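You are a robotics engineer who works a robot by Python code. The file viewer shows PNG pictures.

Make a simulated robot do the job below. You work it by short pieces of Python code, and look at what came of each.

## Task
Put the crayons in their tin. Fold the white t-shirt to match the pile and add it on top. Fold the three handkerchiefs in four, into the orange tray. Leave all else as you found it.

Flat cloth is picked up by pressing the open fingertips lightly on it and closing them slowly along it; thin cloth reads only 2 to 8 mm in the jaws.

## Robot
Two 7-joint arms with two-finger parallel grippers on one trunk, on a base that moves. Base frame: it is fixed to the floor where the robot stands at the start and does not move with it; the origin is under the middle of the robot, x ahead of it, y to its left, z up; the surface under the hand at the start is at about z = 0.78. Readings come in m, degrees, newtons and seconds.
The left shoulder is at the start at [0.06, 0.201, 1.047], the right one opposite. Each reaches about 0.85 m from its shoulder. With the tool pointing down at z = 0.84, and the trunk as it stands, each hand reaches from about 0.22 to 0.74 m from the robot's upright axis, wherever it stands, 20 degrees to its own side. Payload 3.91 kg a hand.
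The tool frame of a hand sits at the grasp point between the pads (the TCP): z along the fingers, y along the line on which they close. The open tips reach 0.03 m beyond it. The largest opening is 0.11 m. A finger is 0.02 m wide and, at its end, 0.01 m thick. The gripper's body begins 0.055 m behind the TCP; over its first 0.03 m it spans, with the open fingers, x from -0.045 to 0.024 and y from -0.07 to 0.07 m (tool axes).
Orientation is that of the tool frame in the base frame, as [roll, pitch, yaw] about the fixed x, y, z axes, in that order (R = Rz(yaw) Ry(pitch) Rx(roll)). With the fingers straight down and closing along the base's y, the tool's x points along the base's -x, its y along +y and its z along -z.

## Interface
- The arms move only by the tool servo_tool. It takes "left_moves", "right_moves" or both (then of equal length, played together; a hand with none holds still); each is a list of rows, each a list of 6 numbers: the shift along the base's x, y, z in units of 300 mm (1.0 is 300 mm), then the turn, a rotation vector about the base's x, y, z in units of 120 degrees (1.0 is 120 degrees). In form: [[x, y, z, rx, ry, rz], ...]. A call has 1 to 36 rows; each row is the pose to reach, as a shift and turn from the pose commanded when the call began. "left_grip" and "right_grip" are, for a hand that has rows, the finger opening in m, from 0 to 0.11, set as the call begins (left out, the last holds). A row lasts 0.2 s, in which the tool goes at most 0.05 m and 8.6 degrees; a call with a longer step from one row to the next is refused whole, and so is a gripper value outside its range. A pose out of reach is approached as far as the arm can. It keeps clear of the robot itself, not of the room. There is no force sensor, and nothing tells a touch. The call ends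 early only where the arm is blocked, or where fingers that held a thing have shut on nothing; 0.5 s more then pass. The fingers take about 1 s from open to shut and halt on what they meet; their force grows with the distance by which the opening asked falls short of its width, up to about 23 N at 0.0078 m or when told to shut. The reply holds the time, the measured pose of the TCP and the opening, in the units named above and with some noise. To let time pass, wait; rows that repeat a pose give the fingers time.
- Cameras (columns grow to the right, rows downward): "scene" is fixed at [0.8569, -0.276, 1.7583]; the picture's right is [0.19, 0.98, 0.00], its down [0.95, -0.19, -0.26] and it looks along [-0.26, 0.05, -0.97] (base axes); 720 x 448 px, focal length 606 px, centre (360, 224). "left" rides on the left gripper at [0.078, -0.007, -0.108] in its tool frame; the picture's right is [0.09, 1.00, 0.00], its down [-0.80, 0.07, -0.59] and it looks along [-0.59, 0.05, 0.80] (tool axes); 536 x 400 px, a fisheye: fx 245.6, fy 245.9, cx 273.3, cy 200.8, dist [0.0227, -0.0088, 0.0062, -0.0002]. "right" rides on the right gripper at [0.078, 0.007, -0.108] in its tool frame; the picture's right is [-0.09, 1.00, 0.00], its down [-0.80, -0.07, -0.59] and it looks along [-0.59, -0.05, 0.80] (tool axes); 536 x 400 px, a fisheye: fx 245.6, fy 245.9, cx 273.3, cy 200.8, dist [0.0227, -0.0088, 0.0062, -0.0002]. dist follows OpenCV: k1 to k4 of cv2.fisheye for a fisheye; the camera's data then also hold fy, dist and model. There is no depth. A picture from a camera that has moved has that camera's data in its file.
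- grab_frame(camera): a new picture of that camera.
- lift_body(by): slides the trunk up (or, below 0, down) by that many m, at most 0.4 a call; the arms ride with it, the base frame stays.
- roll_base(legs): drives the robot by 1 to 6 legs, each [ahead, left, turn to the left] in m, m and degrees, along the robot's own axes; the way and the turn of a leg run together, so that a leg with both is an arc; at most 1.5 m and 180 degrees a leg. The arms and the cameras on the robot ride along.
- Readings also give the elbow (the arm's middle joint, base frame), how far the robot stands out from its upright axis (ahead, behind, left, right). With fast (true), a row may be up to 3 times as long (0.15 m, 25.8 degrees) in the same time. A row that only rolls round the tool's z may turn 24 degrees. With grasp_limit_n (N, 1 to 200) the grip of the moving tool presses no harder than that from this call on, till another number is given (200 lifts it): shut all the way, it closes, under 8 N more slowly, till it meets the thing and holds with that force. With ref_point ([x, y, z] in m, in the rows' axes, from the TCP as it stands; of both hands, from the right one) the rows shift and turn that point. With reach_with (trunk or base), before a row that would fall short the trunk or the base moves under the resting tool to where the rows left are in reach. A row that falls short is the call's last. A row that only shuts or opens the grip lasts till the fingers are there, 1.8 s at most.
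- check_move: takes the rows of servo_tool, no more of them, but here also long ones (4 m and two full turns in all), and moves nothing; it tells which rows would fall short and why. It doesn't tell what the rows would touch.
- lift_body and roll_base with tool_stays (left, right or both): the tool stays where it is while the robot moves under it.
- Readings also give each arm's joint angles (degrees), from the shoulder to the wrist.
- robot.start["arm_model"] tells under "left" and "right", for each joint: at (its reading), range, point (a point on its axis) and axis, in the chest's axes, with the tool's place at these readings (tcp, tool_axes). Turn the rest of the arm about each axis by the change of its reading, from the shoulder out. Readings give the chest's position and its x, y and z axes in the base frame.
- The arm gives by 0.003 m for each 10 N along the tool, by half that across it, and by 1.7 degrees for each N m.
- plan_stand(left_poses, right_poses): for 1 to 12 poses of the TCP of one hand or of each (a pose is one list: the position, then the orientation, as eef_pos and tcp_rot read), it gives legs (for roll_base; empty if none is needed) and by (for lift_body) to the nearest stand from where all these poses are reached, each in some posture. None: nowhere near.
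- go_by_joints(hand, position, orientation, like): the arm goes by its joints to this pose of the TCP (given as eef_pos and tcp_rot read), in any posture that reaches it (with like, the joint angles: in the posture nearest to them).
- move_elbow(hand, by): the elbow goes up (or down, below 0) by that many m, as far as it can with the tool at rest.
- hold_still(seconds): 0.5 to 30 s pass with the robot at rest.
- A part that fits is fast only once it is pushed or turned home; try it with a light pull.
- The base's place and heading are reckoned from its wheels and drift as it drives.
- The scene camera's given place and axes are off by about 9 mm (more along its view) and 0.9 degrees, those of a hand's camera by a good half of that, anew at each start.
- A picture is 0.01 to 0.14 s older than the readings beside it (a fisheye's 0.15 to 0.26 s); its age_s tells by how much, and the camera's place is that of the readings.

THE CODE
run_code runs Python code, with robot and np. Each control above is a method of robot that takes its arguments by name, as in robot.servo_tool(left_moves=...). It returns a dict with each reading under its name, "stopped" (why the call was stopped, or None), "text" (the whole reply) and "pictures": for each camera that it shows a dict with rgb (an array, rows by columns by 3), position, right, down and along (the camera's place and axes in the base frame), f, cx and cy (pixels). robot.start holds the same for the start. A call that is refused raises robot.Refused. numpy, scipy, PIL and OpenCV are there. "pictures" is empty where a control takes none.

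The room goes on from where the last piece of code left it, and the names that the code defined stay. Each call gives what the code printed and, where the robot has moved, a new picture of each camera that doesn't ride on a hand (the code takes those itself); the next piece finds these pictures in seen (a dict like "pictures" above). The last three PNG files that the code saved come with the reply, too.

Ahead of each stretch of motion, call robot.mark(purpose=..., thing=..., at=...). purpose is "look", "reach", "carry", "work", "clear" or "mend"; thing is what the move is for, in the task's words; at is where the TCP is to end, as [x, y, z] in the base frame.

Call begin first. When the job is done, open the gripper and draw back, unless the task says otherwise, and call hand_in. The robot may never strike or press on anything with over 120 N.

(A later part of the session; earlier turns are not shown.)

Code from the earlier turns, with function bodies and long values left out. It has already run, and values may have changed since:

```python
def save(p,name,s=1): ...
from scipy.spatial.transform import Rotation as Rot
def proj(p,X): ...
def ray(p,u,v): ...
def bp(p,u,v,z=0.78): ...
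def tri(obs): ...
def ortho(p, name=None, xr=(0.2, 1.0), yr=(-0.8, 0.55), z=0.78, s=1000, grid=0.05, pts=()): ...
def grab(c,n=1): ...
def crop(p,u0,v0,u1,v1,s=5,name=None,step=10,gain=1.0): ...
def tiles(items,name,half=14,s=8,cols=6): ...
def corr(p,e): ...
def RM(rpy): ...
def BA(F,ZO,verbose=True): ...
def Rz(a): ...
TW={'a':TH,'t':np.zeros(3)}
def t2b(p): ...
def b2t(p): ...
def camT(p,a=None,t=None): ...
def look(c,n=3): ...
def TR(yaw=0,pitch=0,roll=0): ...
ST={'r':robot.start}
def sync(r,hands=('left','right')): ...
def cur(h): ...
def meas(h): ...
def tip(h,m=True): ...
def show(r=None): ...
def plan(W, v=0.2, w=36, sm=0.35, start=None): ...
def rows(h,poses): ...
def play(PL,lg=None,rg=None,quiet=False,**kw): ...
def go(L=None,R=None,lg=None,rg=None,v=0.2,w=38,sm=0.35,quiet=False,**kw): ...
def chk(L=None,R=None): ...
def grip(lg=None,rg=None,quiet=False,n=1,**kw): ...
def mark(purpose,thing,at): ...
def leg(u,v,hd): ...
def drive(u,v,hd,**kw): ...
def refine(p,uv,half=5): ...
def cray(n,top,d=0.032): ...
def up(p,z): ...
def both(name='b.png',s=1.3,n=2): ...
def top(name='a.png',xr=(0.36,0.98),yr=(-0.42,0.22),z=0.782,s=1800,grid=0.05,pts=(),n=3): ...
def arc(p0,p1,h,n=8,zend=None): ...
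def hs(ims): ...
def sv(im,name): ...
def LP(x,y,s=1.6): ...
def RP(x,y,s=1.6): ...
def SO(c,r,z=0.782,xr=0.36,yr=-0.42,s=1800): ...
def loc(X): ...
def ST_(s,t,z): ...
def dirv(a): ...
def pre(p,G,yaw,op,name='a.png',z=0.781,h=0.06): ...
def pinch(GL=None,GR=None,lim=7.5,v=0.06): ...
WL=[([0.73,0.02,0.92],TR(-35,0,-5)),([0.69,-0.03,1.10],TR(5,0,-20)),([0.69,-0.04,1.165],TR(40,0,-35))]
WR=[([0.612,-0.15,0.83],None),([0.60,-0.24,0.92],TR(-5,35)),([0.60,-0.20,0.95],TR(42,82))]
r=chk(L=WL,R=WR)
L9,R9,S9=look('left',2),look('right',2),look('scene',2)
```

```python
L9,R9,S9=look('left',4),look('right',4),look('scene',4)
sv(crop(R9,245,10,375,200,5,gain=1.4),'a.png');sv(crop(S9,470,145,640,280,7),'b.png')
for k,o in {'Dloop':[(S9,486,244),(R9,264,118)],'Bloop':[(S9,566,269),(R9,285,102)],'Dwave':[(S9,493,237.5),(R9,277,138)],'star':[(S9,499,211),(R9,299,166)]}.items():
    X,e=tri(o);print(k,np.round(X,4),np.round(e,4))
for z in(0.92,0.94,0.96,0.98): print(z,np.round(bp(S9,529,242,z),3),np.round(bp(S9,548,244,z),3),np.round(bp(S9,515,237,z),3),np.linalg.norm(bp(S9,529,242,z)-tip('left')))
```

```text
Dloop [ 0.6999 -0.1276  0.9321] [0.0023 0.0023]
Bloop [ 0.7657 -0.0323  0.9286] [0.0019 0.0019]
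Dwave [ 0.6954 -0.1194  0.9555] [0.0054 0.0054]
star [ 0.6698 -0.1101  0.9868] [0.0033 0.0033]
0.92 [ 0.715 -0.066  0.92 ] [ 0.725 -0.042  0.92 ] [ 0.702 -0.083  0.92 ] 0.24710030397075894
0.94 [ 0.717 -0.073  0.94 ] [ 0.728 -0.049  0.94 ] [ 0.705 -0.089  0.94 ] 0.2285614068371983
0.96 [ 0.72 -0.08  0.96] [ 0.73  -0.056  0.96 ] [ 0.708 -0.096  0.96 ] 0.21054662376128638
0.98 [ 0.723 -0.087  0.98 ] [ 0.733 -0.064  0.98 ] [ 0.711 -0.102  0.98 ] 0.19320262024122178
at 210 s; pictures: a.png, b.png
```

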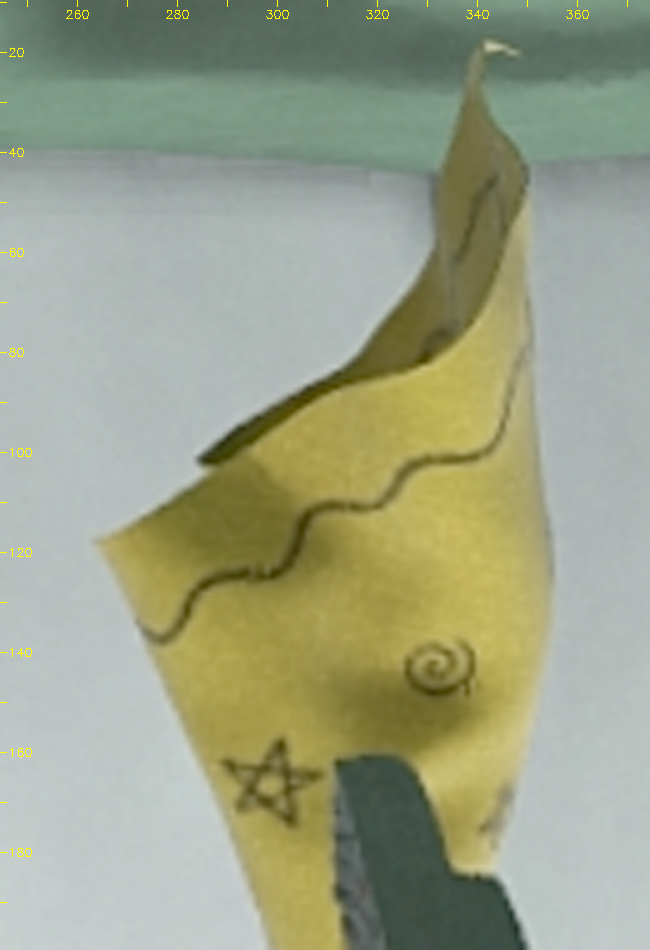

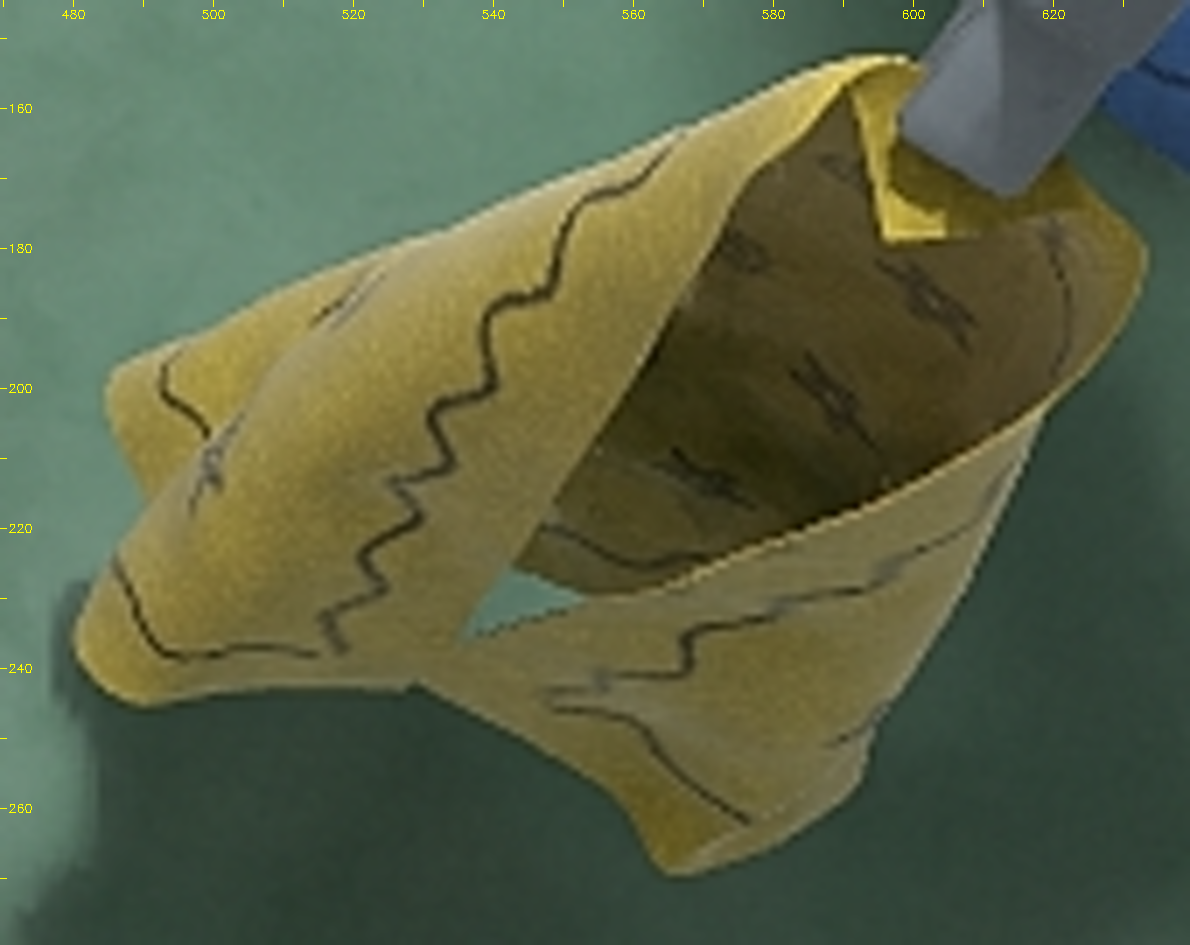

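```python
show()
L_,R_=both('b.png',1.5,3)
S=look('scene',3); save(S,'s.png',2)
```

```text
t 207.5 stopped None base [ 0.173 -0.146] -0.5 out [0.53, 0.29, 0.35, 0.56] chest z 1.0449
  left tip [ 0.6905 -0.0392  1.1644] err [ 0.6  0.8 -0.6] ypr [ 39.8  -0.2 -34.9] open 0.002 elb [0.3  0.13 1.37] q [-28.3, 12.2, -17.1, 84.2, 7.3, 61.3, 46.5]
  right tip [ 0.5999 -0.2007  0.9505] err [-0.1 -0.6  0.4] ypr [41.1 82.1  0.8] open 0.0505 elb [ 0.32 -0.64  0.89] q [73.9, 97.9, 75.9, 143.9, -162.8, 37.3, 47.8]
at 210 s; pictures: b.png, s.png
```

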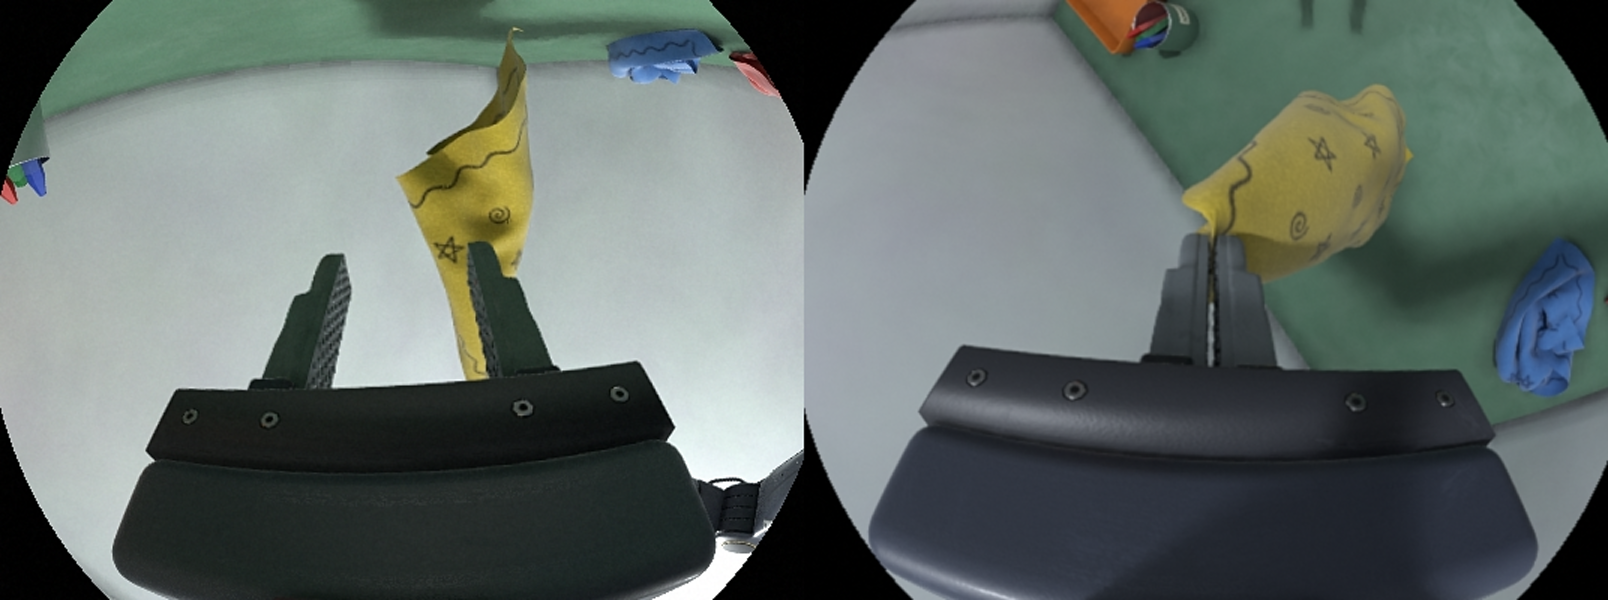

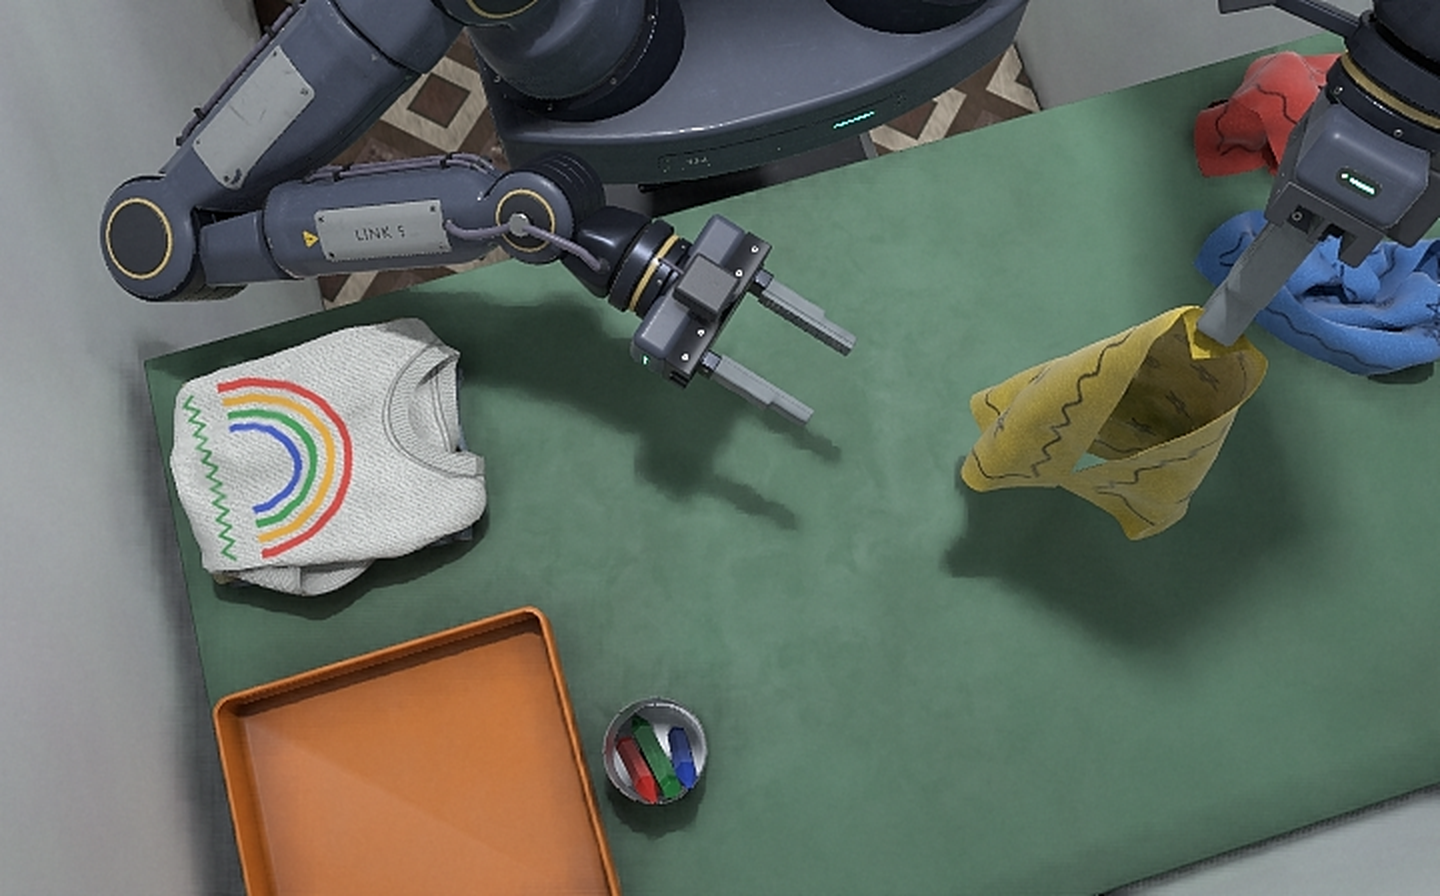

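```python
S=look('scene',8);R_=look('right',6)
crop(S,470,140,650,290,7,'a.png',gain=1.3)
crop(R_,240,0,400,260,4,'b.png',gain=1.3)
print(S['position'],R_['position'])
print(robot.start['arm_model']['right'])
```

```text
[ 0.82946804 -0.35388839  1.7630517 ] [ 0.48636646 -0.29145476  0.88872456]
{'at': [-9.47, 23.3, 0.6, 112.03, -25.95, 51.28, 27.54], 'range': [[-129.0, 129.0], [-84.0, 118.0], [-147.0, 147.0], [2.0, 152.0], [-164.0, 164.0], [-115.0, 115.0], [-172.0, 172.0]], 'point': [[0.0583, -0.1461, -0.1508], [0.058, -0.2013, 0.0004], [0.0974, -0.227, 0.0902], [0.1893, -0.287, 0.2998], [0.2585, -0.2509, 0.2375], [0.4055, -0.1743, 0.1051], [0.4056, -0.1742, 0.0351]], 'axis': [[0.0018, 0.3428, -0.9394], [-0.1652, 0.9266, 0.3378], [0.3885, -0.2537, 0.8859], [-0.1747, 0.9237, 0.3411], [0.6929, 0.3614, -0.6239], [-0.4631, 0.8863, -0.0009], [0.0024, 0.0002, -1.0]], 'slides': [False, False, False, False, False, False, False], 'tcp': [0.406, -0.1742, -0.0999], 'tool_axes': [[-1.0, -0.0008, -0.0024], [-0.0008, 1.0, 0.0002], [0.0024, 0.0002, -1.0]]}
at 210 s; pictures: a.png, b.png
```

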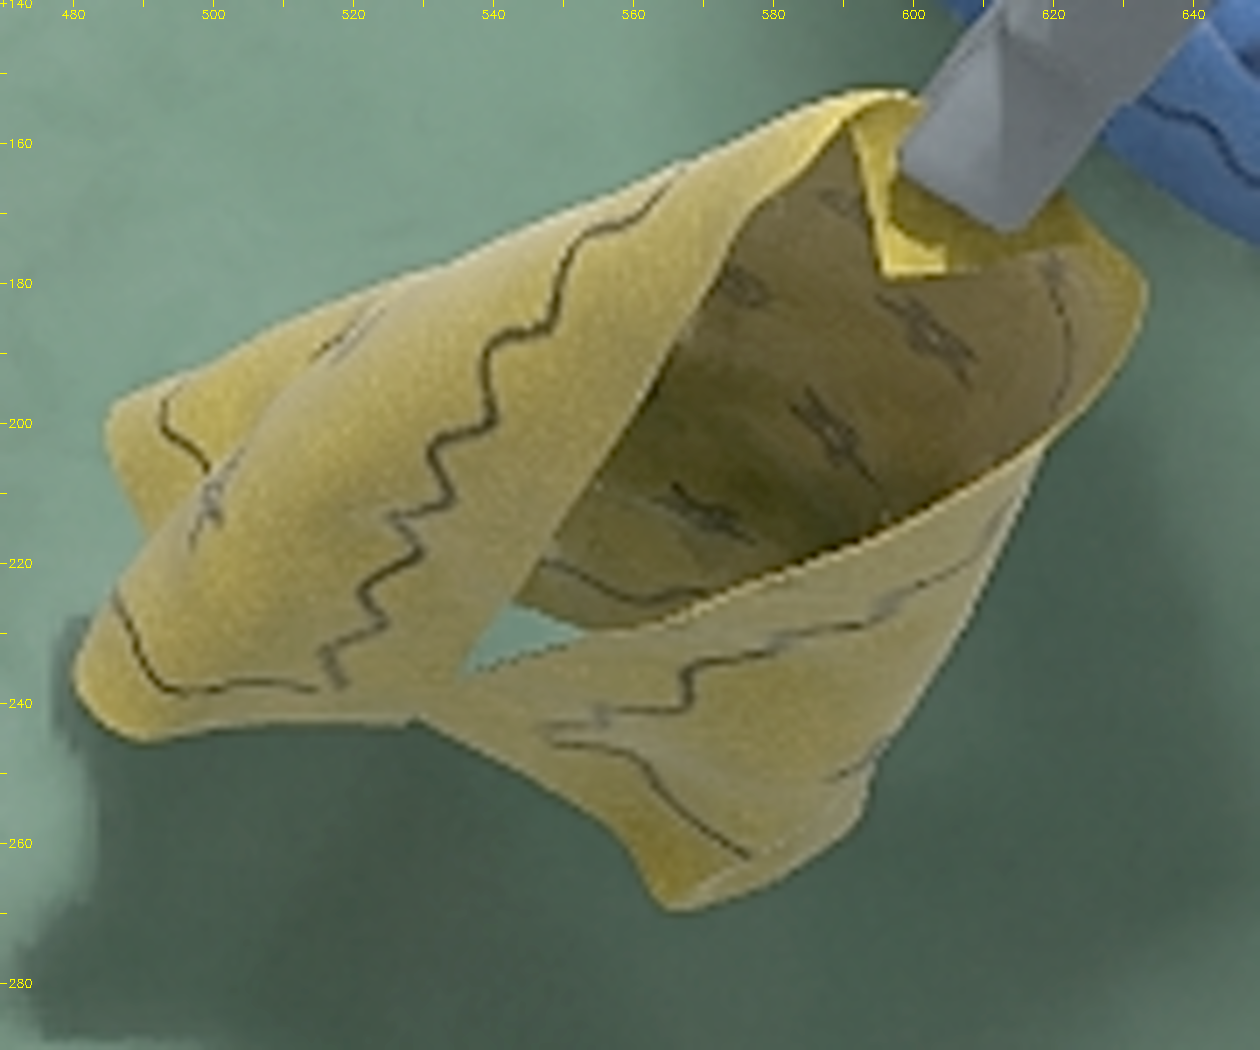

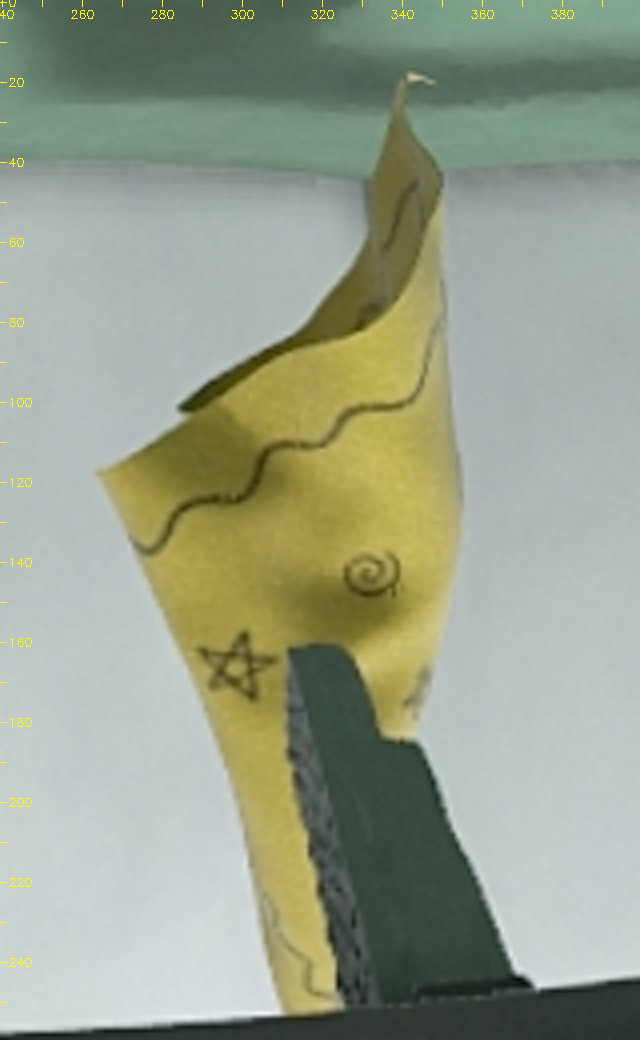

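```python
r=ST['r'];print([k for k in r.keys()]);print({k:r[k] for k in r if 'chest' in k})
AM=robot.start['arm_model']
def chestT(r=None):
    r=r or ST['r']
    ax=[r[k] for k in r if 'chest' in k and 'position' not in k]
    A=np.array(ax).reshape(3,3).T
    return np.array(r['chest position']),A
def FK(h,q,r=None):
    m=AM[h];Rr=np.eye(3);t=np.zeros(3);P=[]
    for i in range(7):
        a=np.array(m['axis'][i]);a/=np.linalg.norm(a);p=np.array(m['point'][i])
        P.append(Rr@p+t)
        Ri=Rot.from_rotvec(a*np.radians(q[i]-m['at'][i])).as_matrix()
        t=t+Rr@(p-Ri@p);Rr=Rr@Ri
    c,A=chestT(r)
    tcp=c+A@(Rr@np.array(m['tcp'])+t);Rt=A@Rr@np.array(m['tool_axes']).T
    Rt=Rz(-TW['a'])@Rt
    return b2t(tcp)+Rt[:,2]*0.03,Rt,[b2t(c+A@p) for p in P]
for h in('left','right'):
    t_,R__,P=FK(h,r[h+'_joint angles']);print(h,t_,tip(h),np.round(P[3],3),b2t(r[h+'_elbow']),np.round(P[5],3),np.abs(R__-meas(h)[1]).max())
```

```text
['stopped', 'text', 'clock', 'left_eef_pos', 'left_tcp_rot', 'left_opening', 'left_joint angles', 'left_elbow', 'right_eef_pos', 'right_tcp_rot', 'right_opening', 'right_joint angles', 'right_elbow', "left joints allow a turn about the tool's z of", "right joints allow a turn about the tool's z of", 'trunk travel left (down, up)', 'robot x, y, heading', 'stands out', 'chest position', 'chest axes', 'pictures']
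{'chest position': [0.1918, -0.1325, 1.0449], 'chest axes': [[0.9964, 0.0853, -0.0014], [-0.0853, 0.9964, 0.0004], [0.0015, -0.0002, 1.0]]}
left [ 0.68846077 -0.03926424  1.16561299] [ 0.69045745 -0.03922169  1.16439559] [0.298 0.135 1.367] [0.29850338 0.13485962 1.367     ] [0.602 0.064 1.358] 0.002399061842684125
right [ 0.59828672 -0.2008018   0.95160489] [ 0.59988965 -0.20066149  0.95047707] [ 0.322 -0.636  0.891] [ 0.32252605 -0.63576604  0.891     ] [ 0.425 -0.356  0.983] 0.002020917173486028
at 210 s; pictures: none, as the robot has not moved
```

```python
from scipy.optimize import least_squares
def IKall(h,p,R,n=60,seed=0):
    rng=np.random.default_rng(seed);lo,hi=np.array(AM[h]['range']).T;out=[]
    for k in range(n):
        q0=rng.uniform(lo,hi)
        def f(q):
            t,Rt,P=FK(h,q);return np.r_[(t-p)*10,Rot.from_matrix(Rt@R.T).as_rotvec()]
        s=least_squares(f,q0,bounds=(lo,hi),max_nfev=60,x_scale=50)
        if s.cost<1e-7: out.append((FK(h,s.x)[2][3],s.x))
    out.sort(key=lambda a:a[0][2]);return out
for p,R in[(tip('right'),meas('right')[1]),(np.array([0.655,-0.175,1.02]),TR(50,70))]:
    print(p)
    for e,q in IKall('right',p,R,30): print('  ',np.round(e,2),np.round(q))
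```

```text
[ 0.59988965 -0.20066149  0.95047707]
   [ 0.3  -0.59  0.82] [  77.  113.   82.  144. -148.   44.   24.]
   [ 0.32 -0.63  0.87] [  75.  102.   78.  144.   22.  -39. -139.]
   [ 0.32 -0.63  0.89] [  74.   99.   76.  144. -161.   37.   46.]
   [ 0.32 -0.64  0.9 ] [  73.   97.   75.  144. -164.   37.   50.]
   [ 0.34 -0.65  0.95] [  71.   87.   71.  144.    3.  -35. -112.]
   [ 0.35 -0.66  0.97] [  69.   84.   69.  144.   -2.  -35. -105.]
   [ 0.36 -0.66  1.01] [ 67.  77.  65. 144. -11. -36. -92.]
   [ 0.39 -0.64  1.11] [ 57.  62.  53. 144. -30. -43. -63.]
   [ 0.42 -0.6   1.18] [ 46.  52.  41. 144. 142.  51. 134.]
   [ 0.44 -0.13  1.19] [ 128.  -79.  114.  144.  -26. -115.   35.]
   [ 0.44 -0.14  1.2 ] [ 129.  -77.  115.  144.  -27. -114.   33.]
   [ 0.43 -0.56  1.22] [ 35.  46.  29. 144. -42. -58. -36.]
   [ 0.44 -0.51  1.25] [ 21.  42.  14. 144. -44. -66. -27.]
   [ 0.44 -0.51  1.26] [ 19.  42.  12. 144. -44. -66. -26.]
   [ 0.46 -0.26  1.28] [ -37.   57.  -48.  144.  141.   99. -170.]
   [ 0.46 -0.26  1.28] [ -35.   56.  -46.  144.  140.   98. -171.]
   [ 0.46 -0.34  1.29] [-23.  48. -32. 144. -43. -89.  -2.]
[ 0.655 -0.175  1.02 ]
   [ 0.41 -0.63  1.04] [  55.   75.   93.  128.   64.  -38. -145.]
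   [ 0.41 -0.64  1.07] [  55.   68.   89.  128.   62.  -32. -139.]
   [ 0.38 -0.08  1.18] [ 115.  -84.   82.  128.  -45. -105.   67.]
   [ 0.38 -0.61  1.19] [  52.   48.   75.  128. -143.   14.   77.]
   [ 0.38 -0.6   1.22] [  50.   43.   70.  128. -164.   12.  100.]
   [ 0.38 -0.6   1.22] [  50.   43.   70.  128. -164.   12.  101.]
   [ 0.38 -0.6   1.22] [ 49.  42.  69. 128.  10. -11. -73.]
   [ 0.37 -0.58  1.25] [ 45.  37.  62. 128. -19. -12. -41.]
   [ 0.37 -0.57  1.26] [ 44.  35.  60. 128. -25. -13. -34.]
   [ 0.37 -0.57  1.26] [ 44.  35.  60. 128. -28. -13. -31.]
   [ 0.36 -0.53  1.3 ] [ 32.  27.  44. 128. -51. -20.  -2.]
   [ 0.36 -0.51  1.31] [ 25.  25.  36. 128. -56. -23.   5.]
   [ 0.36 -0.5   1.32] [  21.   24.   30.  128.  122.   25. -172.]
   [ 0.36 -0.5   1.32] [ 20.  23.  29. 128. -58. -25.   9.]
   [ 0.36 -0.5   1.32] [  19.   23.   28.  128.  121.   26. -171.]
   [ 0.36 -0.49  1.33] [ 16.  23.  24. 128. -60. -27.  11.]
   [ 0.35 -0.48  1.33] [ 10.  22.  18. 128. -61. -29.  14.]
   [ 0.35 -0.47  1.33] [  8.  22.  15. 128. -61. -30.  14.]
   [ 0.35 -0.22  1.34] [-62.  47. -74. 128. -61. -73.  43.]
   [ 0.35 -0.46  1.34] [   2.   21.    8.  128.  118.   32. -163.]
at 210 s; pictures: none, as the robot has not moved
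```

```python
mark('reach','second corner of the yellow handkerchief',(0.69,-0.08,1.01))
go(L=[((0.695,-0.045,1.20),TR(15,0,-35)),((0.70,-0.05,1.22),TR(-10,0,-35))],
   R=[((0.615,-0.20,1.0),TR(44,72)),((0.65,-0.165,1.035),TR(50,62))],v=0.12,w=30)
L_,R_=both('b.png',1.5,4);S=look('scene',6)
crop(S,450,130,680,300,6,'a.png',gain=1.3)
```

```text
t 212.3 stopped None base [ 0.173 -0.146] -0.5 out [0.6, 0.29, 0.31, 0.54] chest z 1.0458
  left tip [ 0.7004 -0.0499  1.22  ] err [0.5 0.1 0. ] ypr [-10.2  -0.2 -35. ] open 0.002 elb [0.42 0.1  1.32] q [-14.0, 35.1, -7.3, 40.2, 20.3, 107.6, 5.1]
  right tip [ 0.65   -0.1655  1.0351] err [ 0.  -0.4  0.1] ypr [50.1 62.  -0.2] open 0.0505 elb [ 0.42 -0.62  1.13] q [50.3, 59.5, 91.2, 125.2, -102.8, 37.5, 37.5]
at 213 s; pictures: scene, b.png, a.png
```

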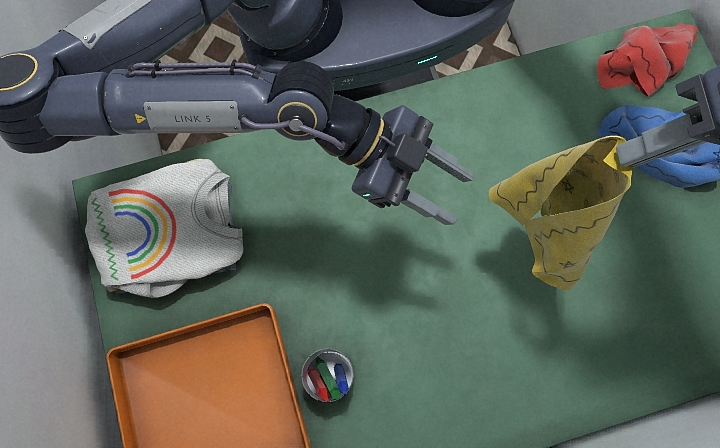

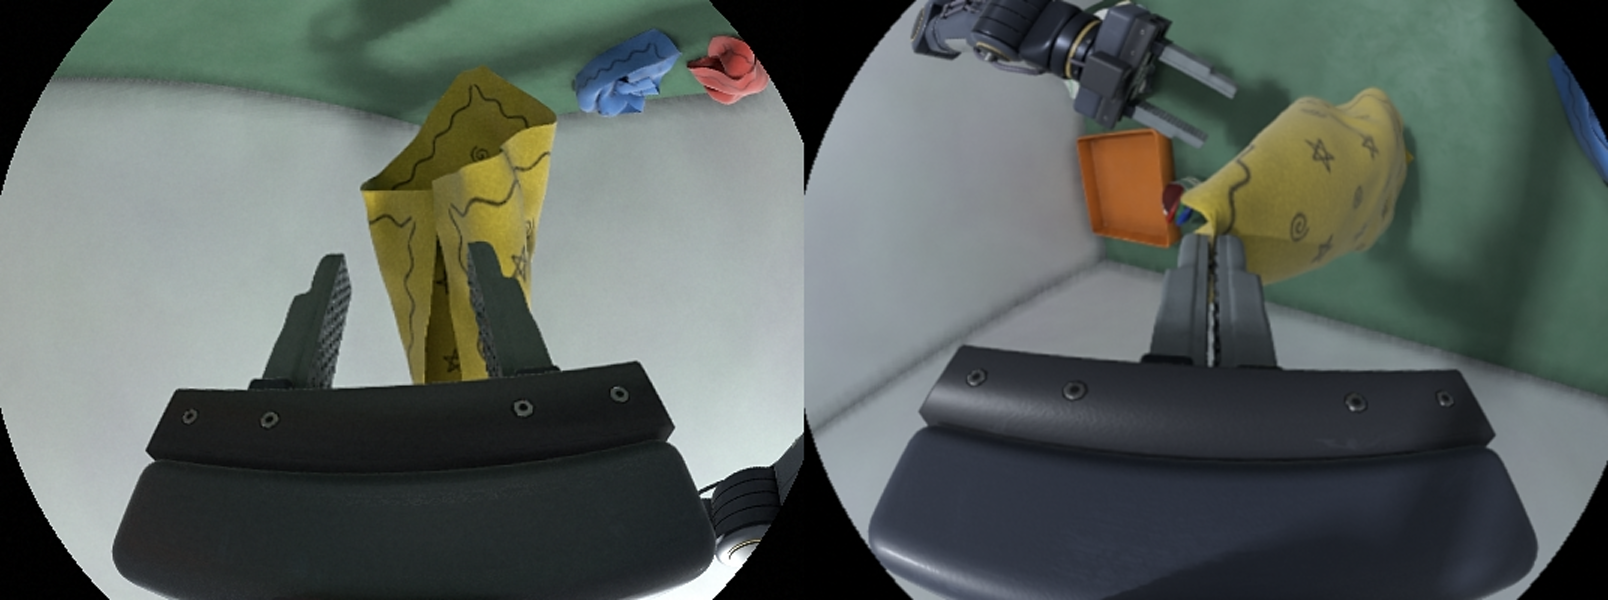

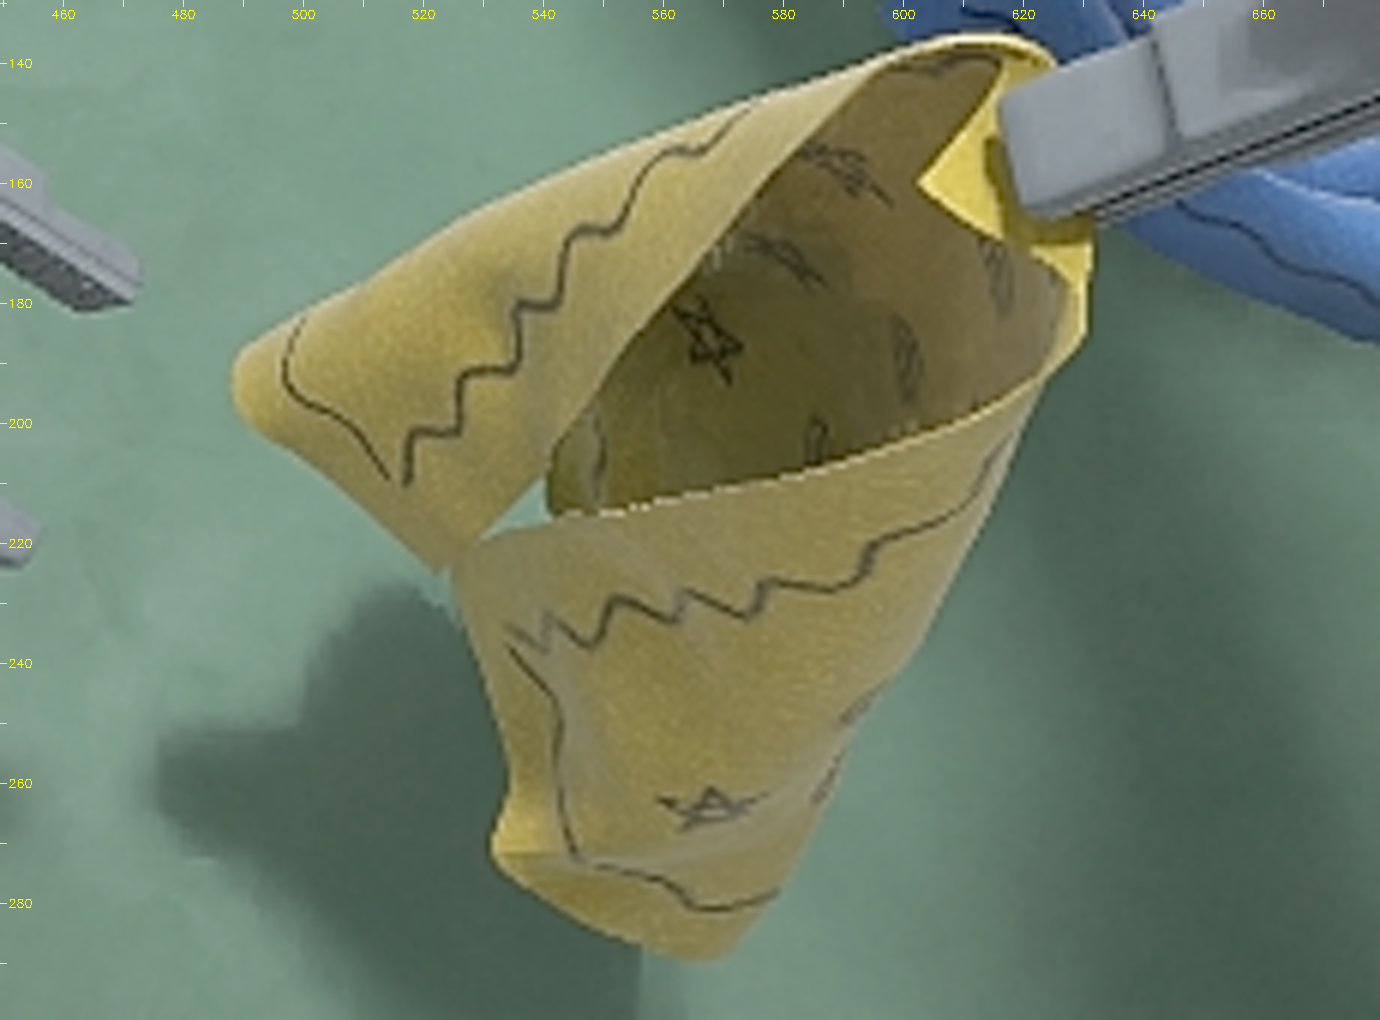

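```python
crop(R_,225,60,385,260,6,'a.png',gain=1.3)
print('D tip',tri([(S,523,224.5),(R_,288.5,120.5)]))
print('D line',tri([(S,516,210),(R_,301,139)]))
print('B tip',tri([(S,524,222),(R_,290,127)]))
print('B line',tri([(S,534.5,235),(R_,276,145)]))
print('B loop',tri([(S,531,271),(R_,243,127)]))
```

```text
D tip (array([ 0.6979084 , -0.08670216,  0.98457102]), [np.float64(0.0012372659712774302), np.float64(0.0012372659712773302)])
D line (array([ 0.67962335, -0.09501688,  1.0056135 ]), [np.float64(0.0023201283097836183), np.float64(0.002320128309783725)])
B tip (array([ 0.69641032, -0.08677597,  0.99155633]), [np.float64(0.0010457930917980084), np.float64(0.0010457930917978397)])
B line (array([ 0.71895436, -0.08516616,  1.00734264]), [np.float64(0.001390186534674407), np.float64(0.0013901865346743916)])
B loop (array([ 0.75855811, -0.09658858,  0.98143382]), [np.float64(0.00260736864477036), np.float64(0.002607368644770231)])
at 213 s; pictures: a.png
```

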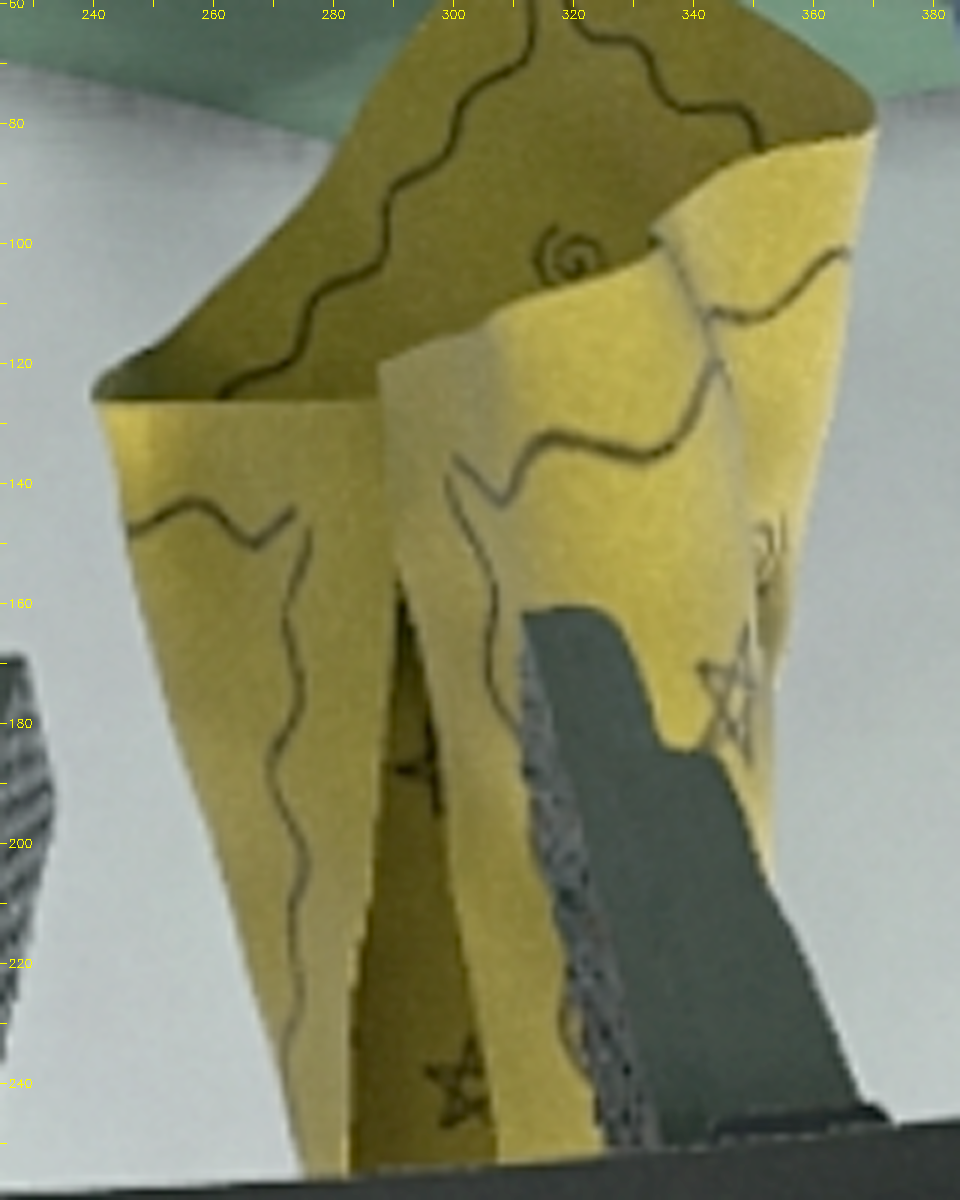

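```python
def tri_curve(p1,pt,p2,poly):
    poly=np.array(poly,float);t=np.linspace(0,len(poly)-1,300)
    P=np.c_[np.interp(t,range(len(poly)),poly[:,0]),np.interp(t,range(len(poly)),poly[:,1])]
    res=[tri([(p1,*pt),(p2,*q)]) for q in P];i=int(np.argmin([r[1][0] for r in res]));return np.round(res[i][0],3),round(res[i][1][0],4),P[i].round()
Be=[(524,222),(530,218.5),(550,214.5),(580,208.5),(600,202.5),(620,193)]
De=[(523,224.5),(530,217),(540,208),(543,201),(552,190),(565,175),(580,157.5),(597,140)]
for pt in[(290,160),(288.5,180),(287,200),(284,225),(283,248)]: print('B',tri_curve(R_,pt,S,Be))
for pt in[(292,160),(296,180),(299,200),(303.5,225),(307,248)]: print('D',tri_curve(R_,pt,S,De))
```

```text
B (array([ 0.701, -0.083,  1.025]), np.float64(0.0), array([535., 217.]))
B (array([ 0.706, -0.083,  1.046]), np.float64(0.0), array([542., 216.]))
B (array([ 0.71 , -0.082,  1.067]), np.float64(0.0), array([549., 215.]))
B (array([ 0.716, -0.084,  1.095]), np.float64(0.0), array([557., 213.]))
B (array([ 0.722, -0.081,  1.124]), np.float64(0.0), array([569., 211.]))
D (array([ 0.697, -0.085,  1.025]), np.float64(0.0), array([533., 215.]))
D (array([ 0.696, -0.082,  1.046]), np.float64(0.0), array([539., 209.]))
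D (array([ 0.693, -0.083,  1.066]), np.float64(0.0), array([542., 202.]))
D (array([ 0.691, -0.082,  1.093]), np.float64(0.0), array([550., 193.]))
D (array([ 0.689, -0.08 ,  1.118]), np.float64(0.0001), array([557., 184.]))
at 213 s; pictures: none, as the robot has not moved
```

```python
mark('reach','second corner of the yellow handkerchief',(0.725,-0.078,1.004))
go(R=[((0.695,-0.12,1.082),TR(50,62)),((0.731,-0.078,1.076),TR(50,63)),((0.726,-0.077,1.004),TR(50,72))],rg=0.03,v=0.09,w=25,sm=0.2)
L_,R_=both('b.png',1.5,4);S=look('scene',6)
crop(S,450,130,680,300,6,'a.png',gain=1.3)
```

```text
t 215.8 stopped None base [ 0.173 -0.146] -0.5 out [0.6, 0.29, 0.31, 0.47] chest z 1.0458
  left tip [ 0.7006 -0.0495  1.2197] err [ 0.7  0.5 -0.3] ypr [-10.1  -0.3 -35. ] open 0.002 elb [0.42 0.1  1.32] q [-14.0, 35.0, -7.3, 40.3, 20.3, 107.6, 5.1]
  right tip [ 0.7259 -0.0772  1.0047] err [ 0.  -0.3  0.8] ypr [50.1 71.7  0.1] open 0.0304 elb [ 0.5  -0.55  1.05] q [34.1, 77.5, 79.5, 112.0, -133.4, 34.4, 49.4]
at 217 s; pictures: scene, b.png, a.png
```

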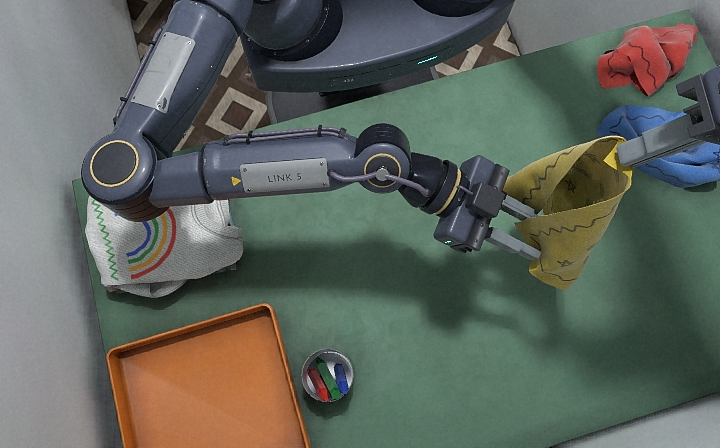

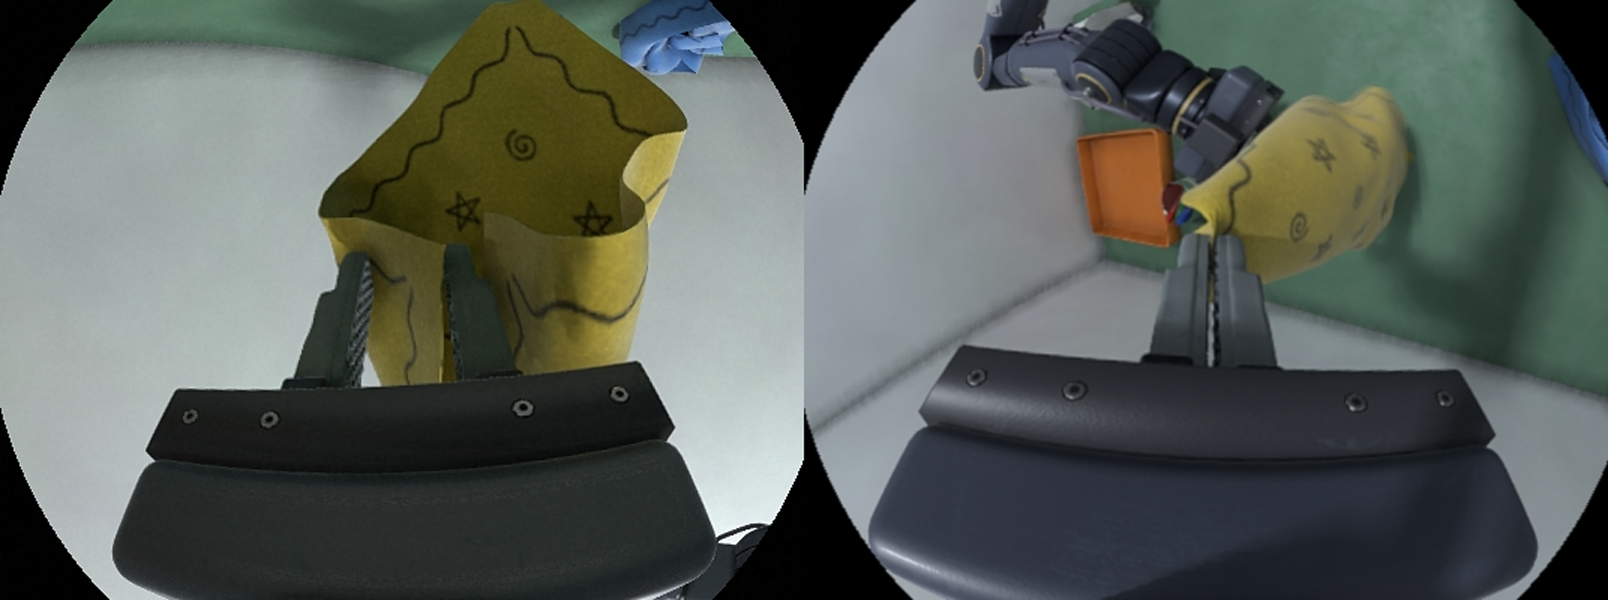

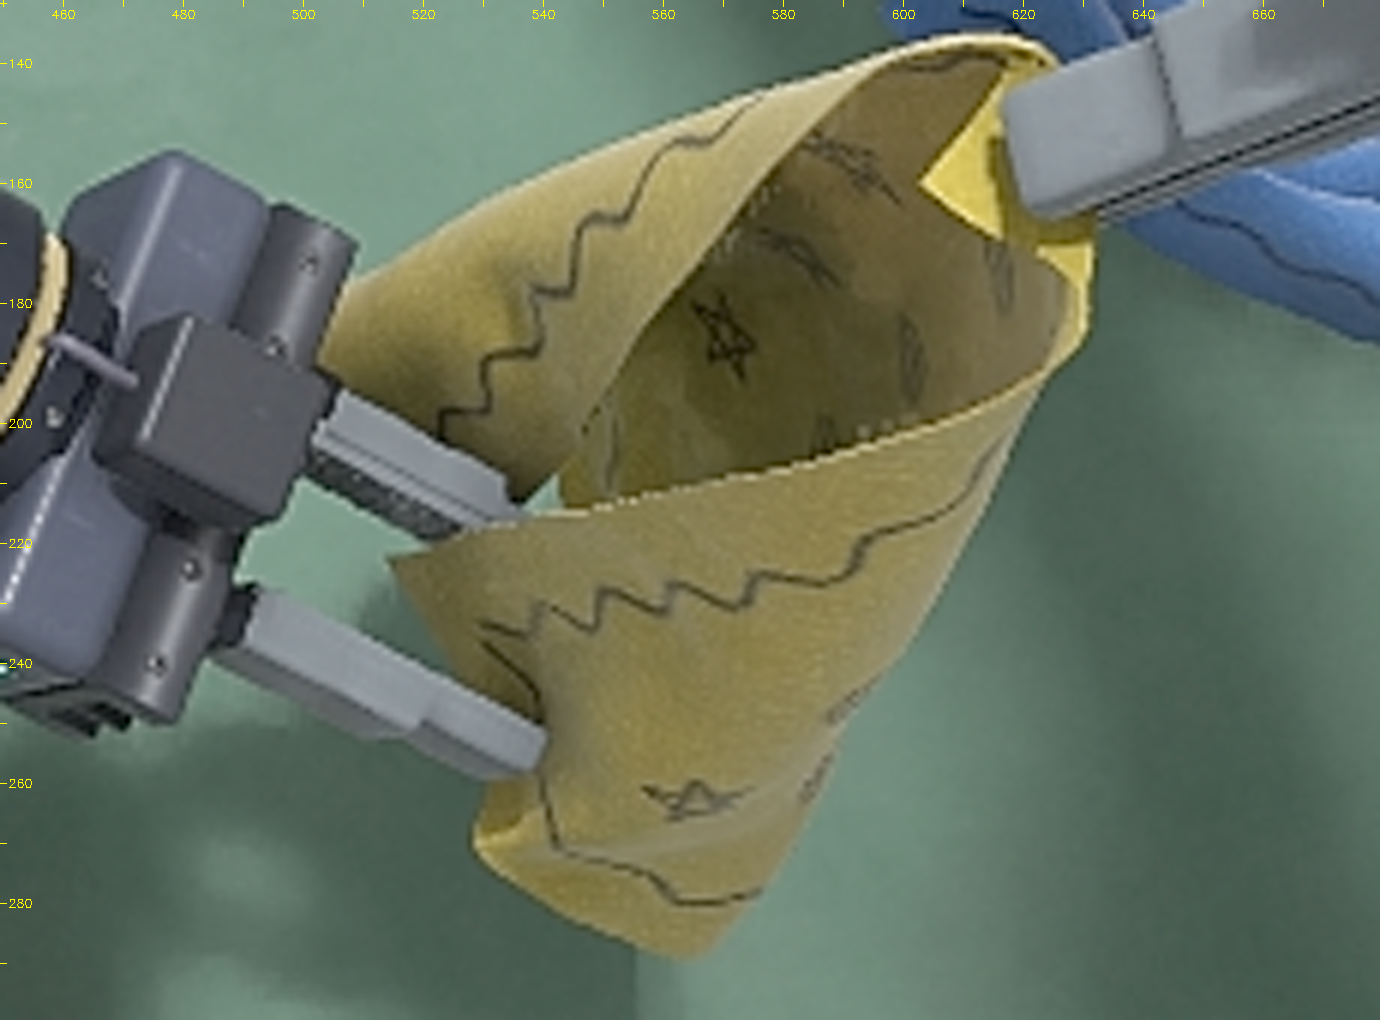

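```python
r=grip(rg=0.0,grasp_limit_n=16,quiet=True);print(r['right_opening'])
WL=[((0.68,-0.005,1.16),TR(-55,0,-20)),((0.66,0.022,1.08),TR(-105,0,0))]
WR=[((0.695,-0.145,1.03),TR(70,40)),((0.66,-0.183,1.08),TR(90,0))]
c=chk(L=WL,R=WR)
if 'every row is in reach' in c['text']:
    mark('work','yellow handkerchief',(0.66,-0.183,1.08))
    go(L=WL,R=WR,v=0.15,w=38)
    L_,R_=both('b.png',1.5,4);S=look('scene',6);save(S,'a.png',2)
```

```text
0.002
14 left hand would fall short: row 4, 5, 6, 7 (row 4: joint 6 at its end (1 is at the shoulder); short by 0.007 m and 5.0 degrees; another posture of the arm reaches the last pose; with reach_with the robot looks for a place from which the rows are in reach)
at 220 s; pictures: scene
```

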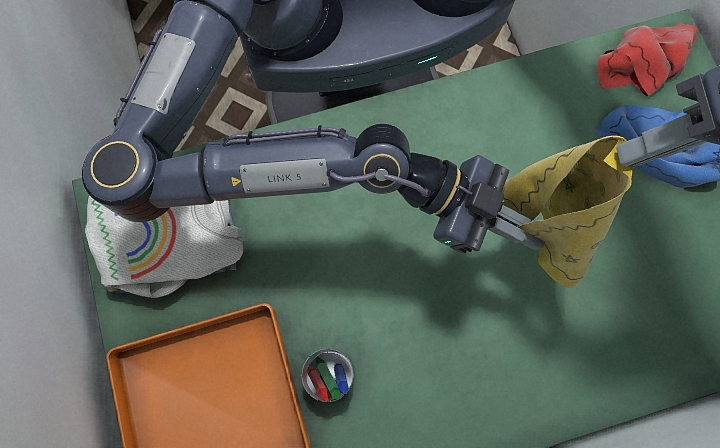

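```python
WL=[((0.675,-0.01,1.14),TR(-40,0,-3)),((0.66,0.022,1.08),TR(-105,0,0))]
WR=[((0.70,-0.135,1.02),TR(68,42)),((0.66,-0.183,1.08),TR(90,0))]
c=chk(L=WL,R=WR)
if 'every row is in reach' in c['text']:
    mark('work','yellow handkerchief',(0.66,-0.183,1.08))
    go(L=WL,R=WR,v=0.15,w=38)
    L_,R_=both('b.png',1.5,4);S=look('scene',6);save(S,'a.png',2)
```

```text
15 every row is in reach
t 223.8 stopped None base [ 0.173 -0.146] -0.5 out [0.54, 0.29, 0.34, 0.36] chest z 1.0463
  left tip [0.6597 0.023  1.0797] err [-0.3  1.  -0.3] ypr [-1.05e+02  0.00e+00 -1.00e-01] open 0.002 elb [0.36 0.13 1.35] q [-15.5, 23.3, 0.2, 79.1, -19.5, 83.7, -85.5]
  right tip [ 0.6602 -0.1833  1.08  ] err [ 0.3 -0.3 -0. ] ypr [89.8 -0.   0.3] open 0.0017 elb [ 0.49 -0.44  1.24] q [2.9, 50.5, 67.8, 70.6, -56.3, 103.5, -33.1]
at 224 s; pictures: scene, b.png, a.png
```

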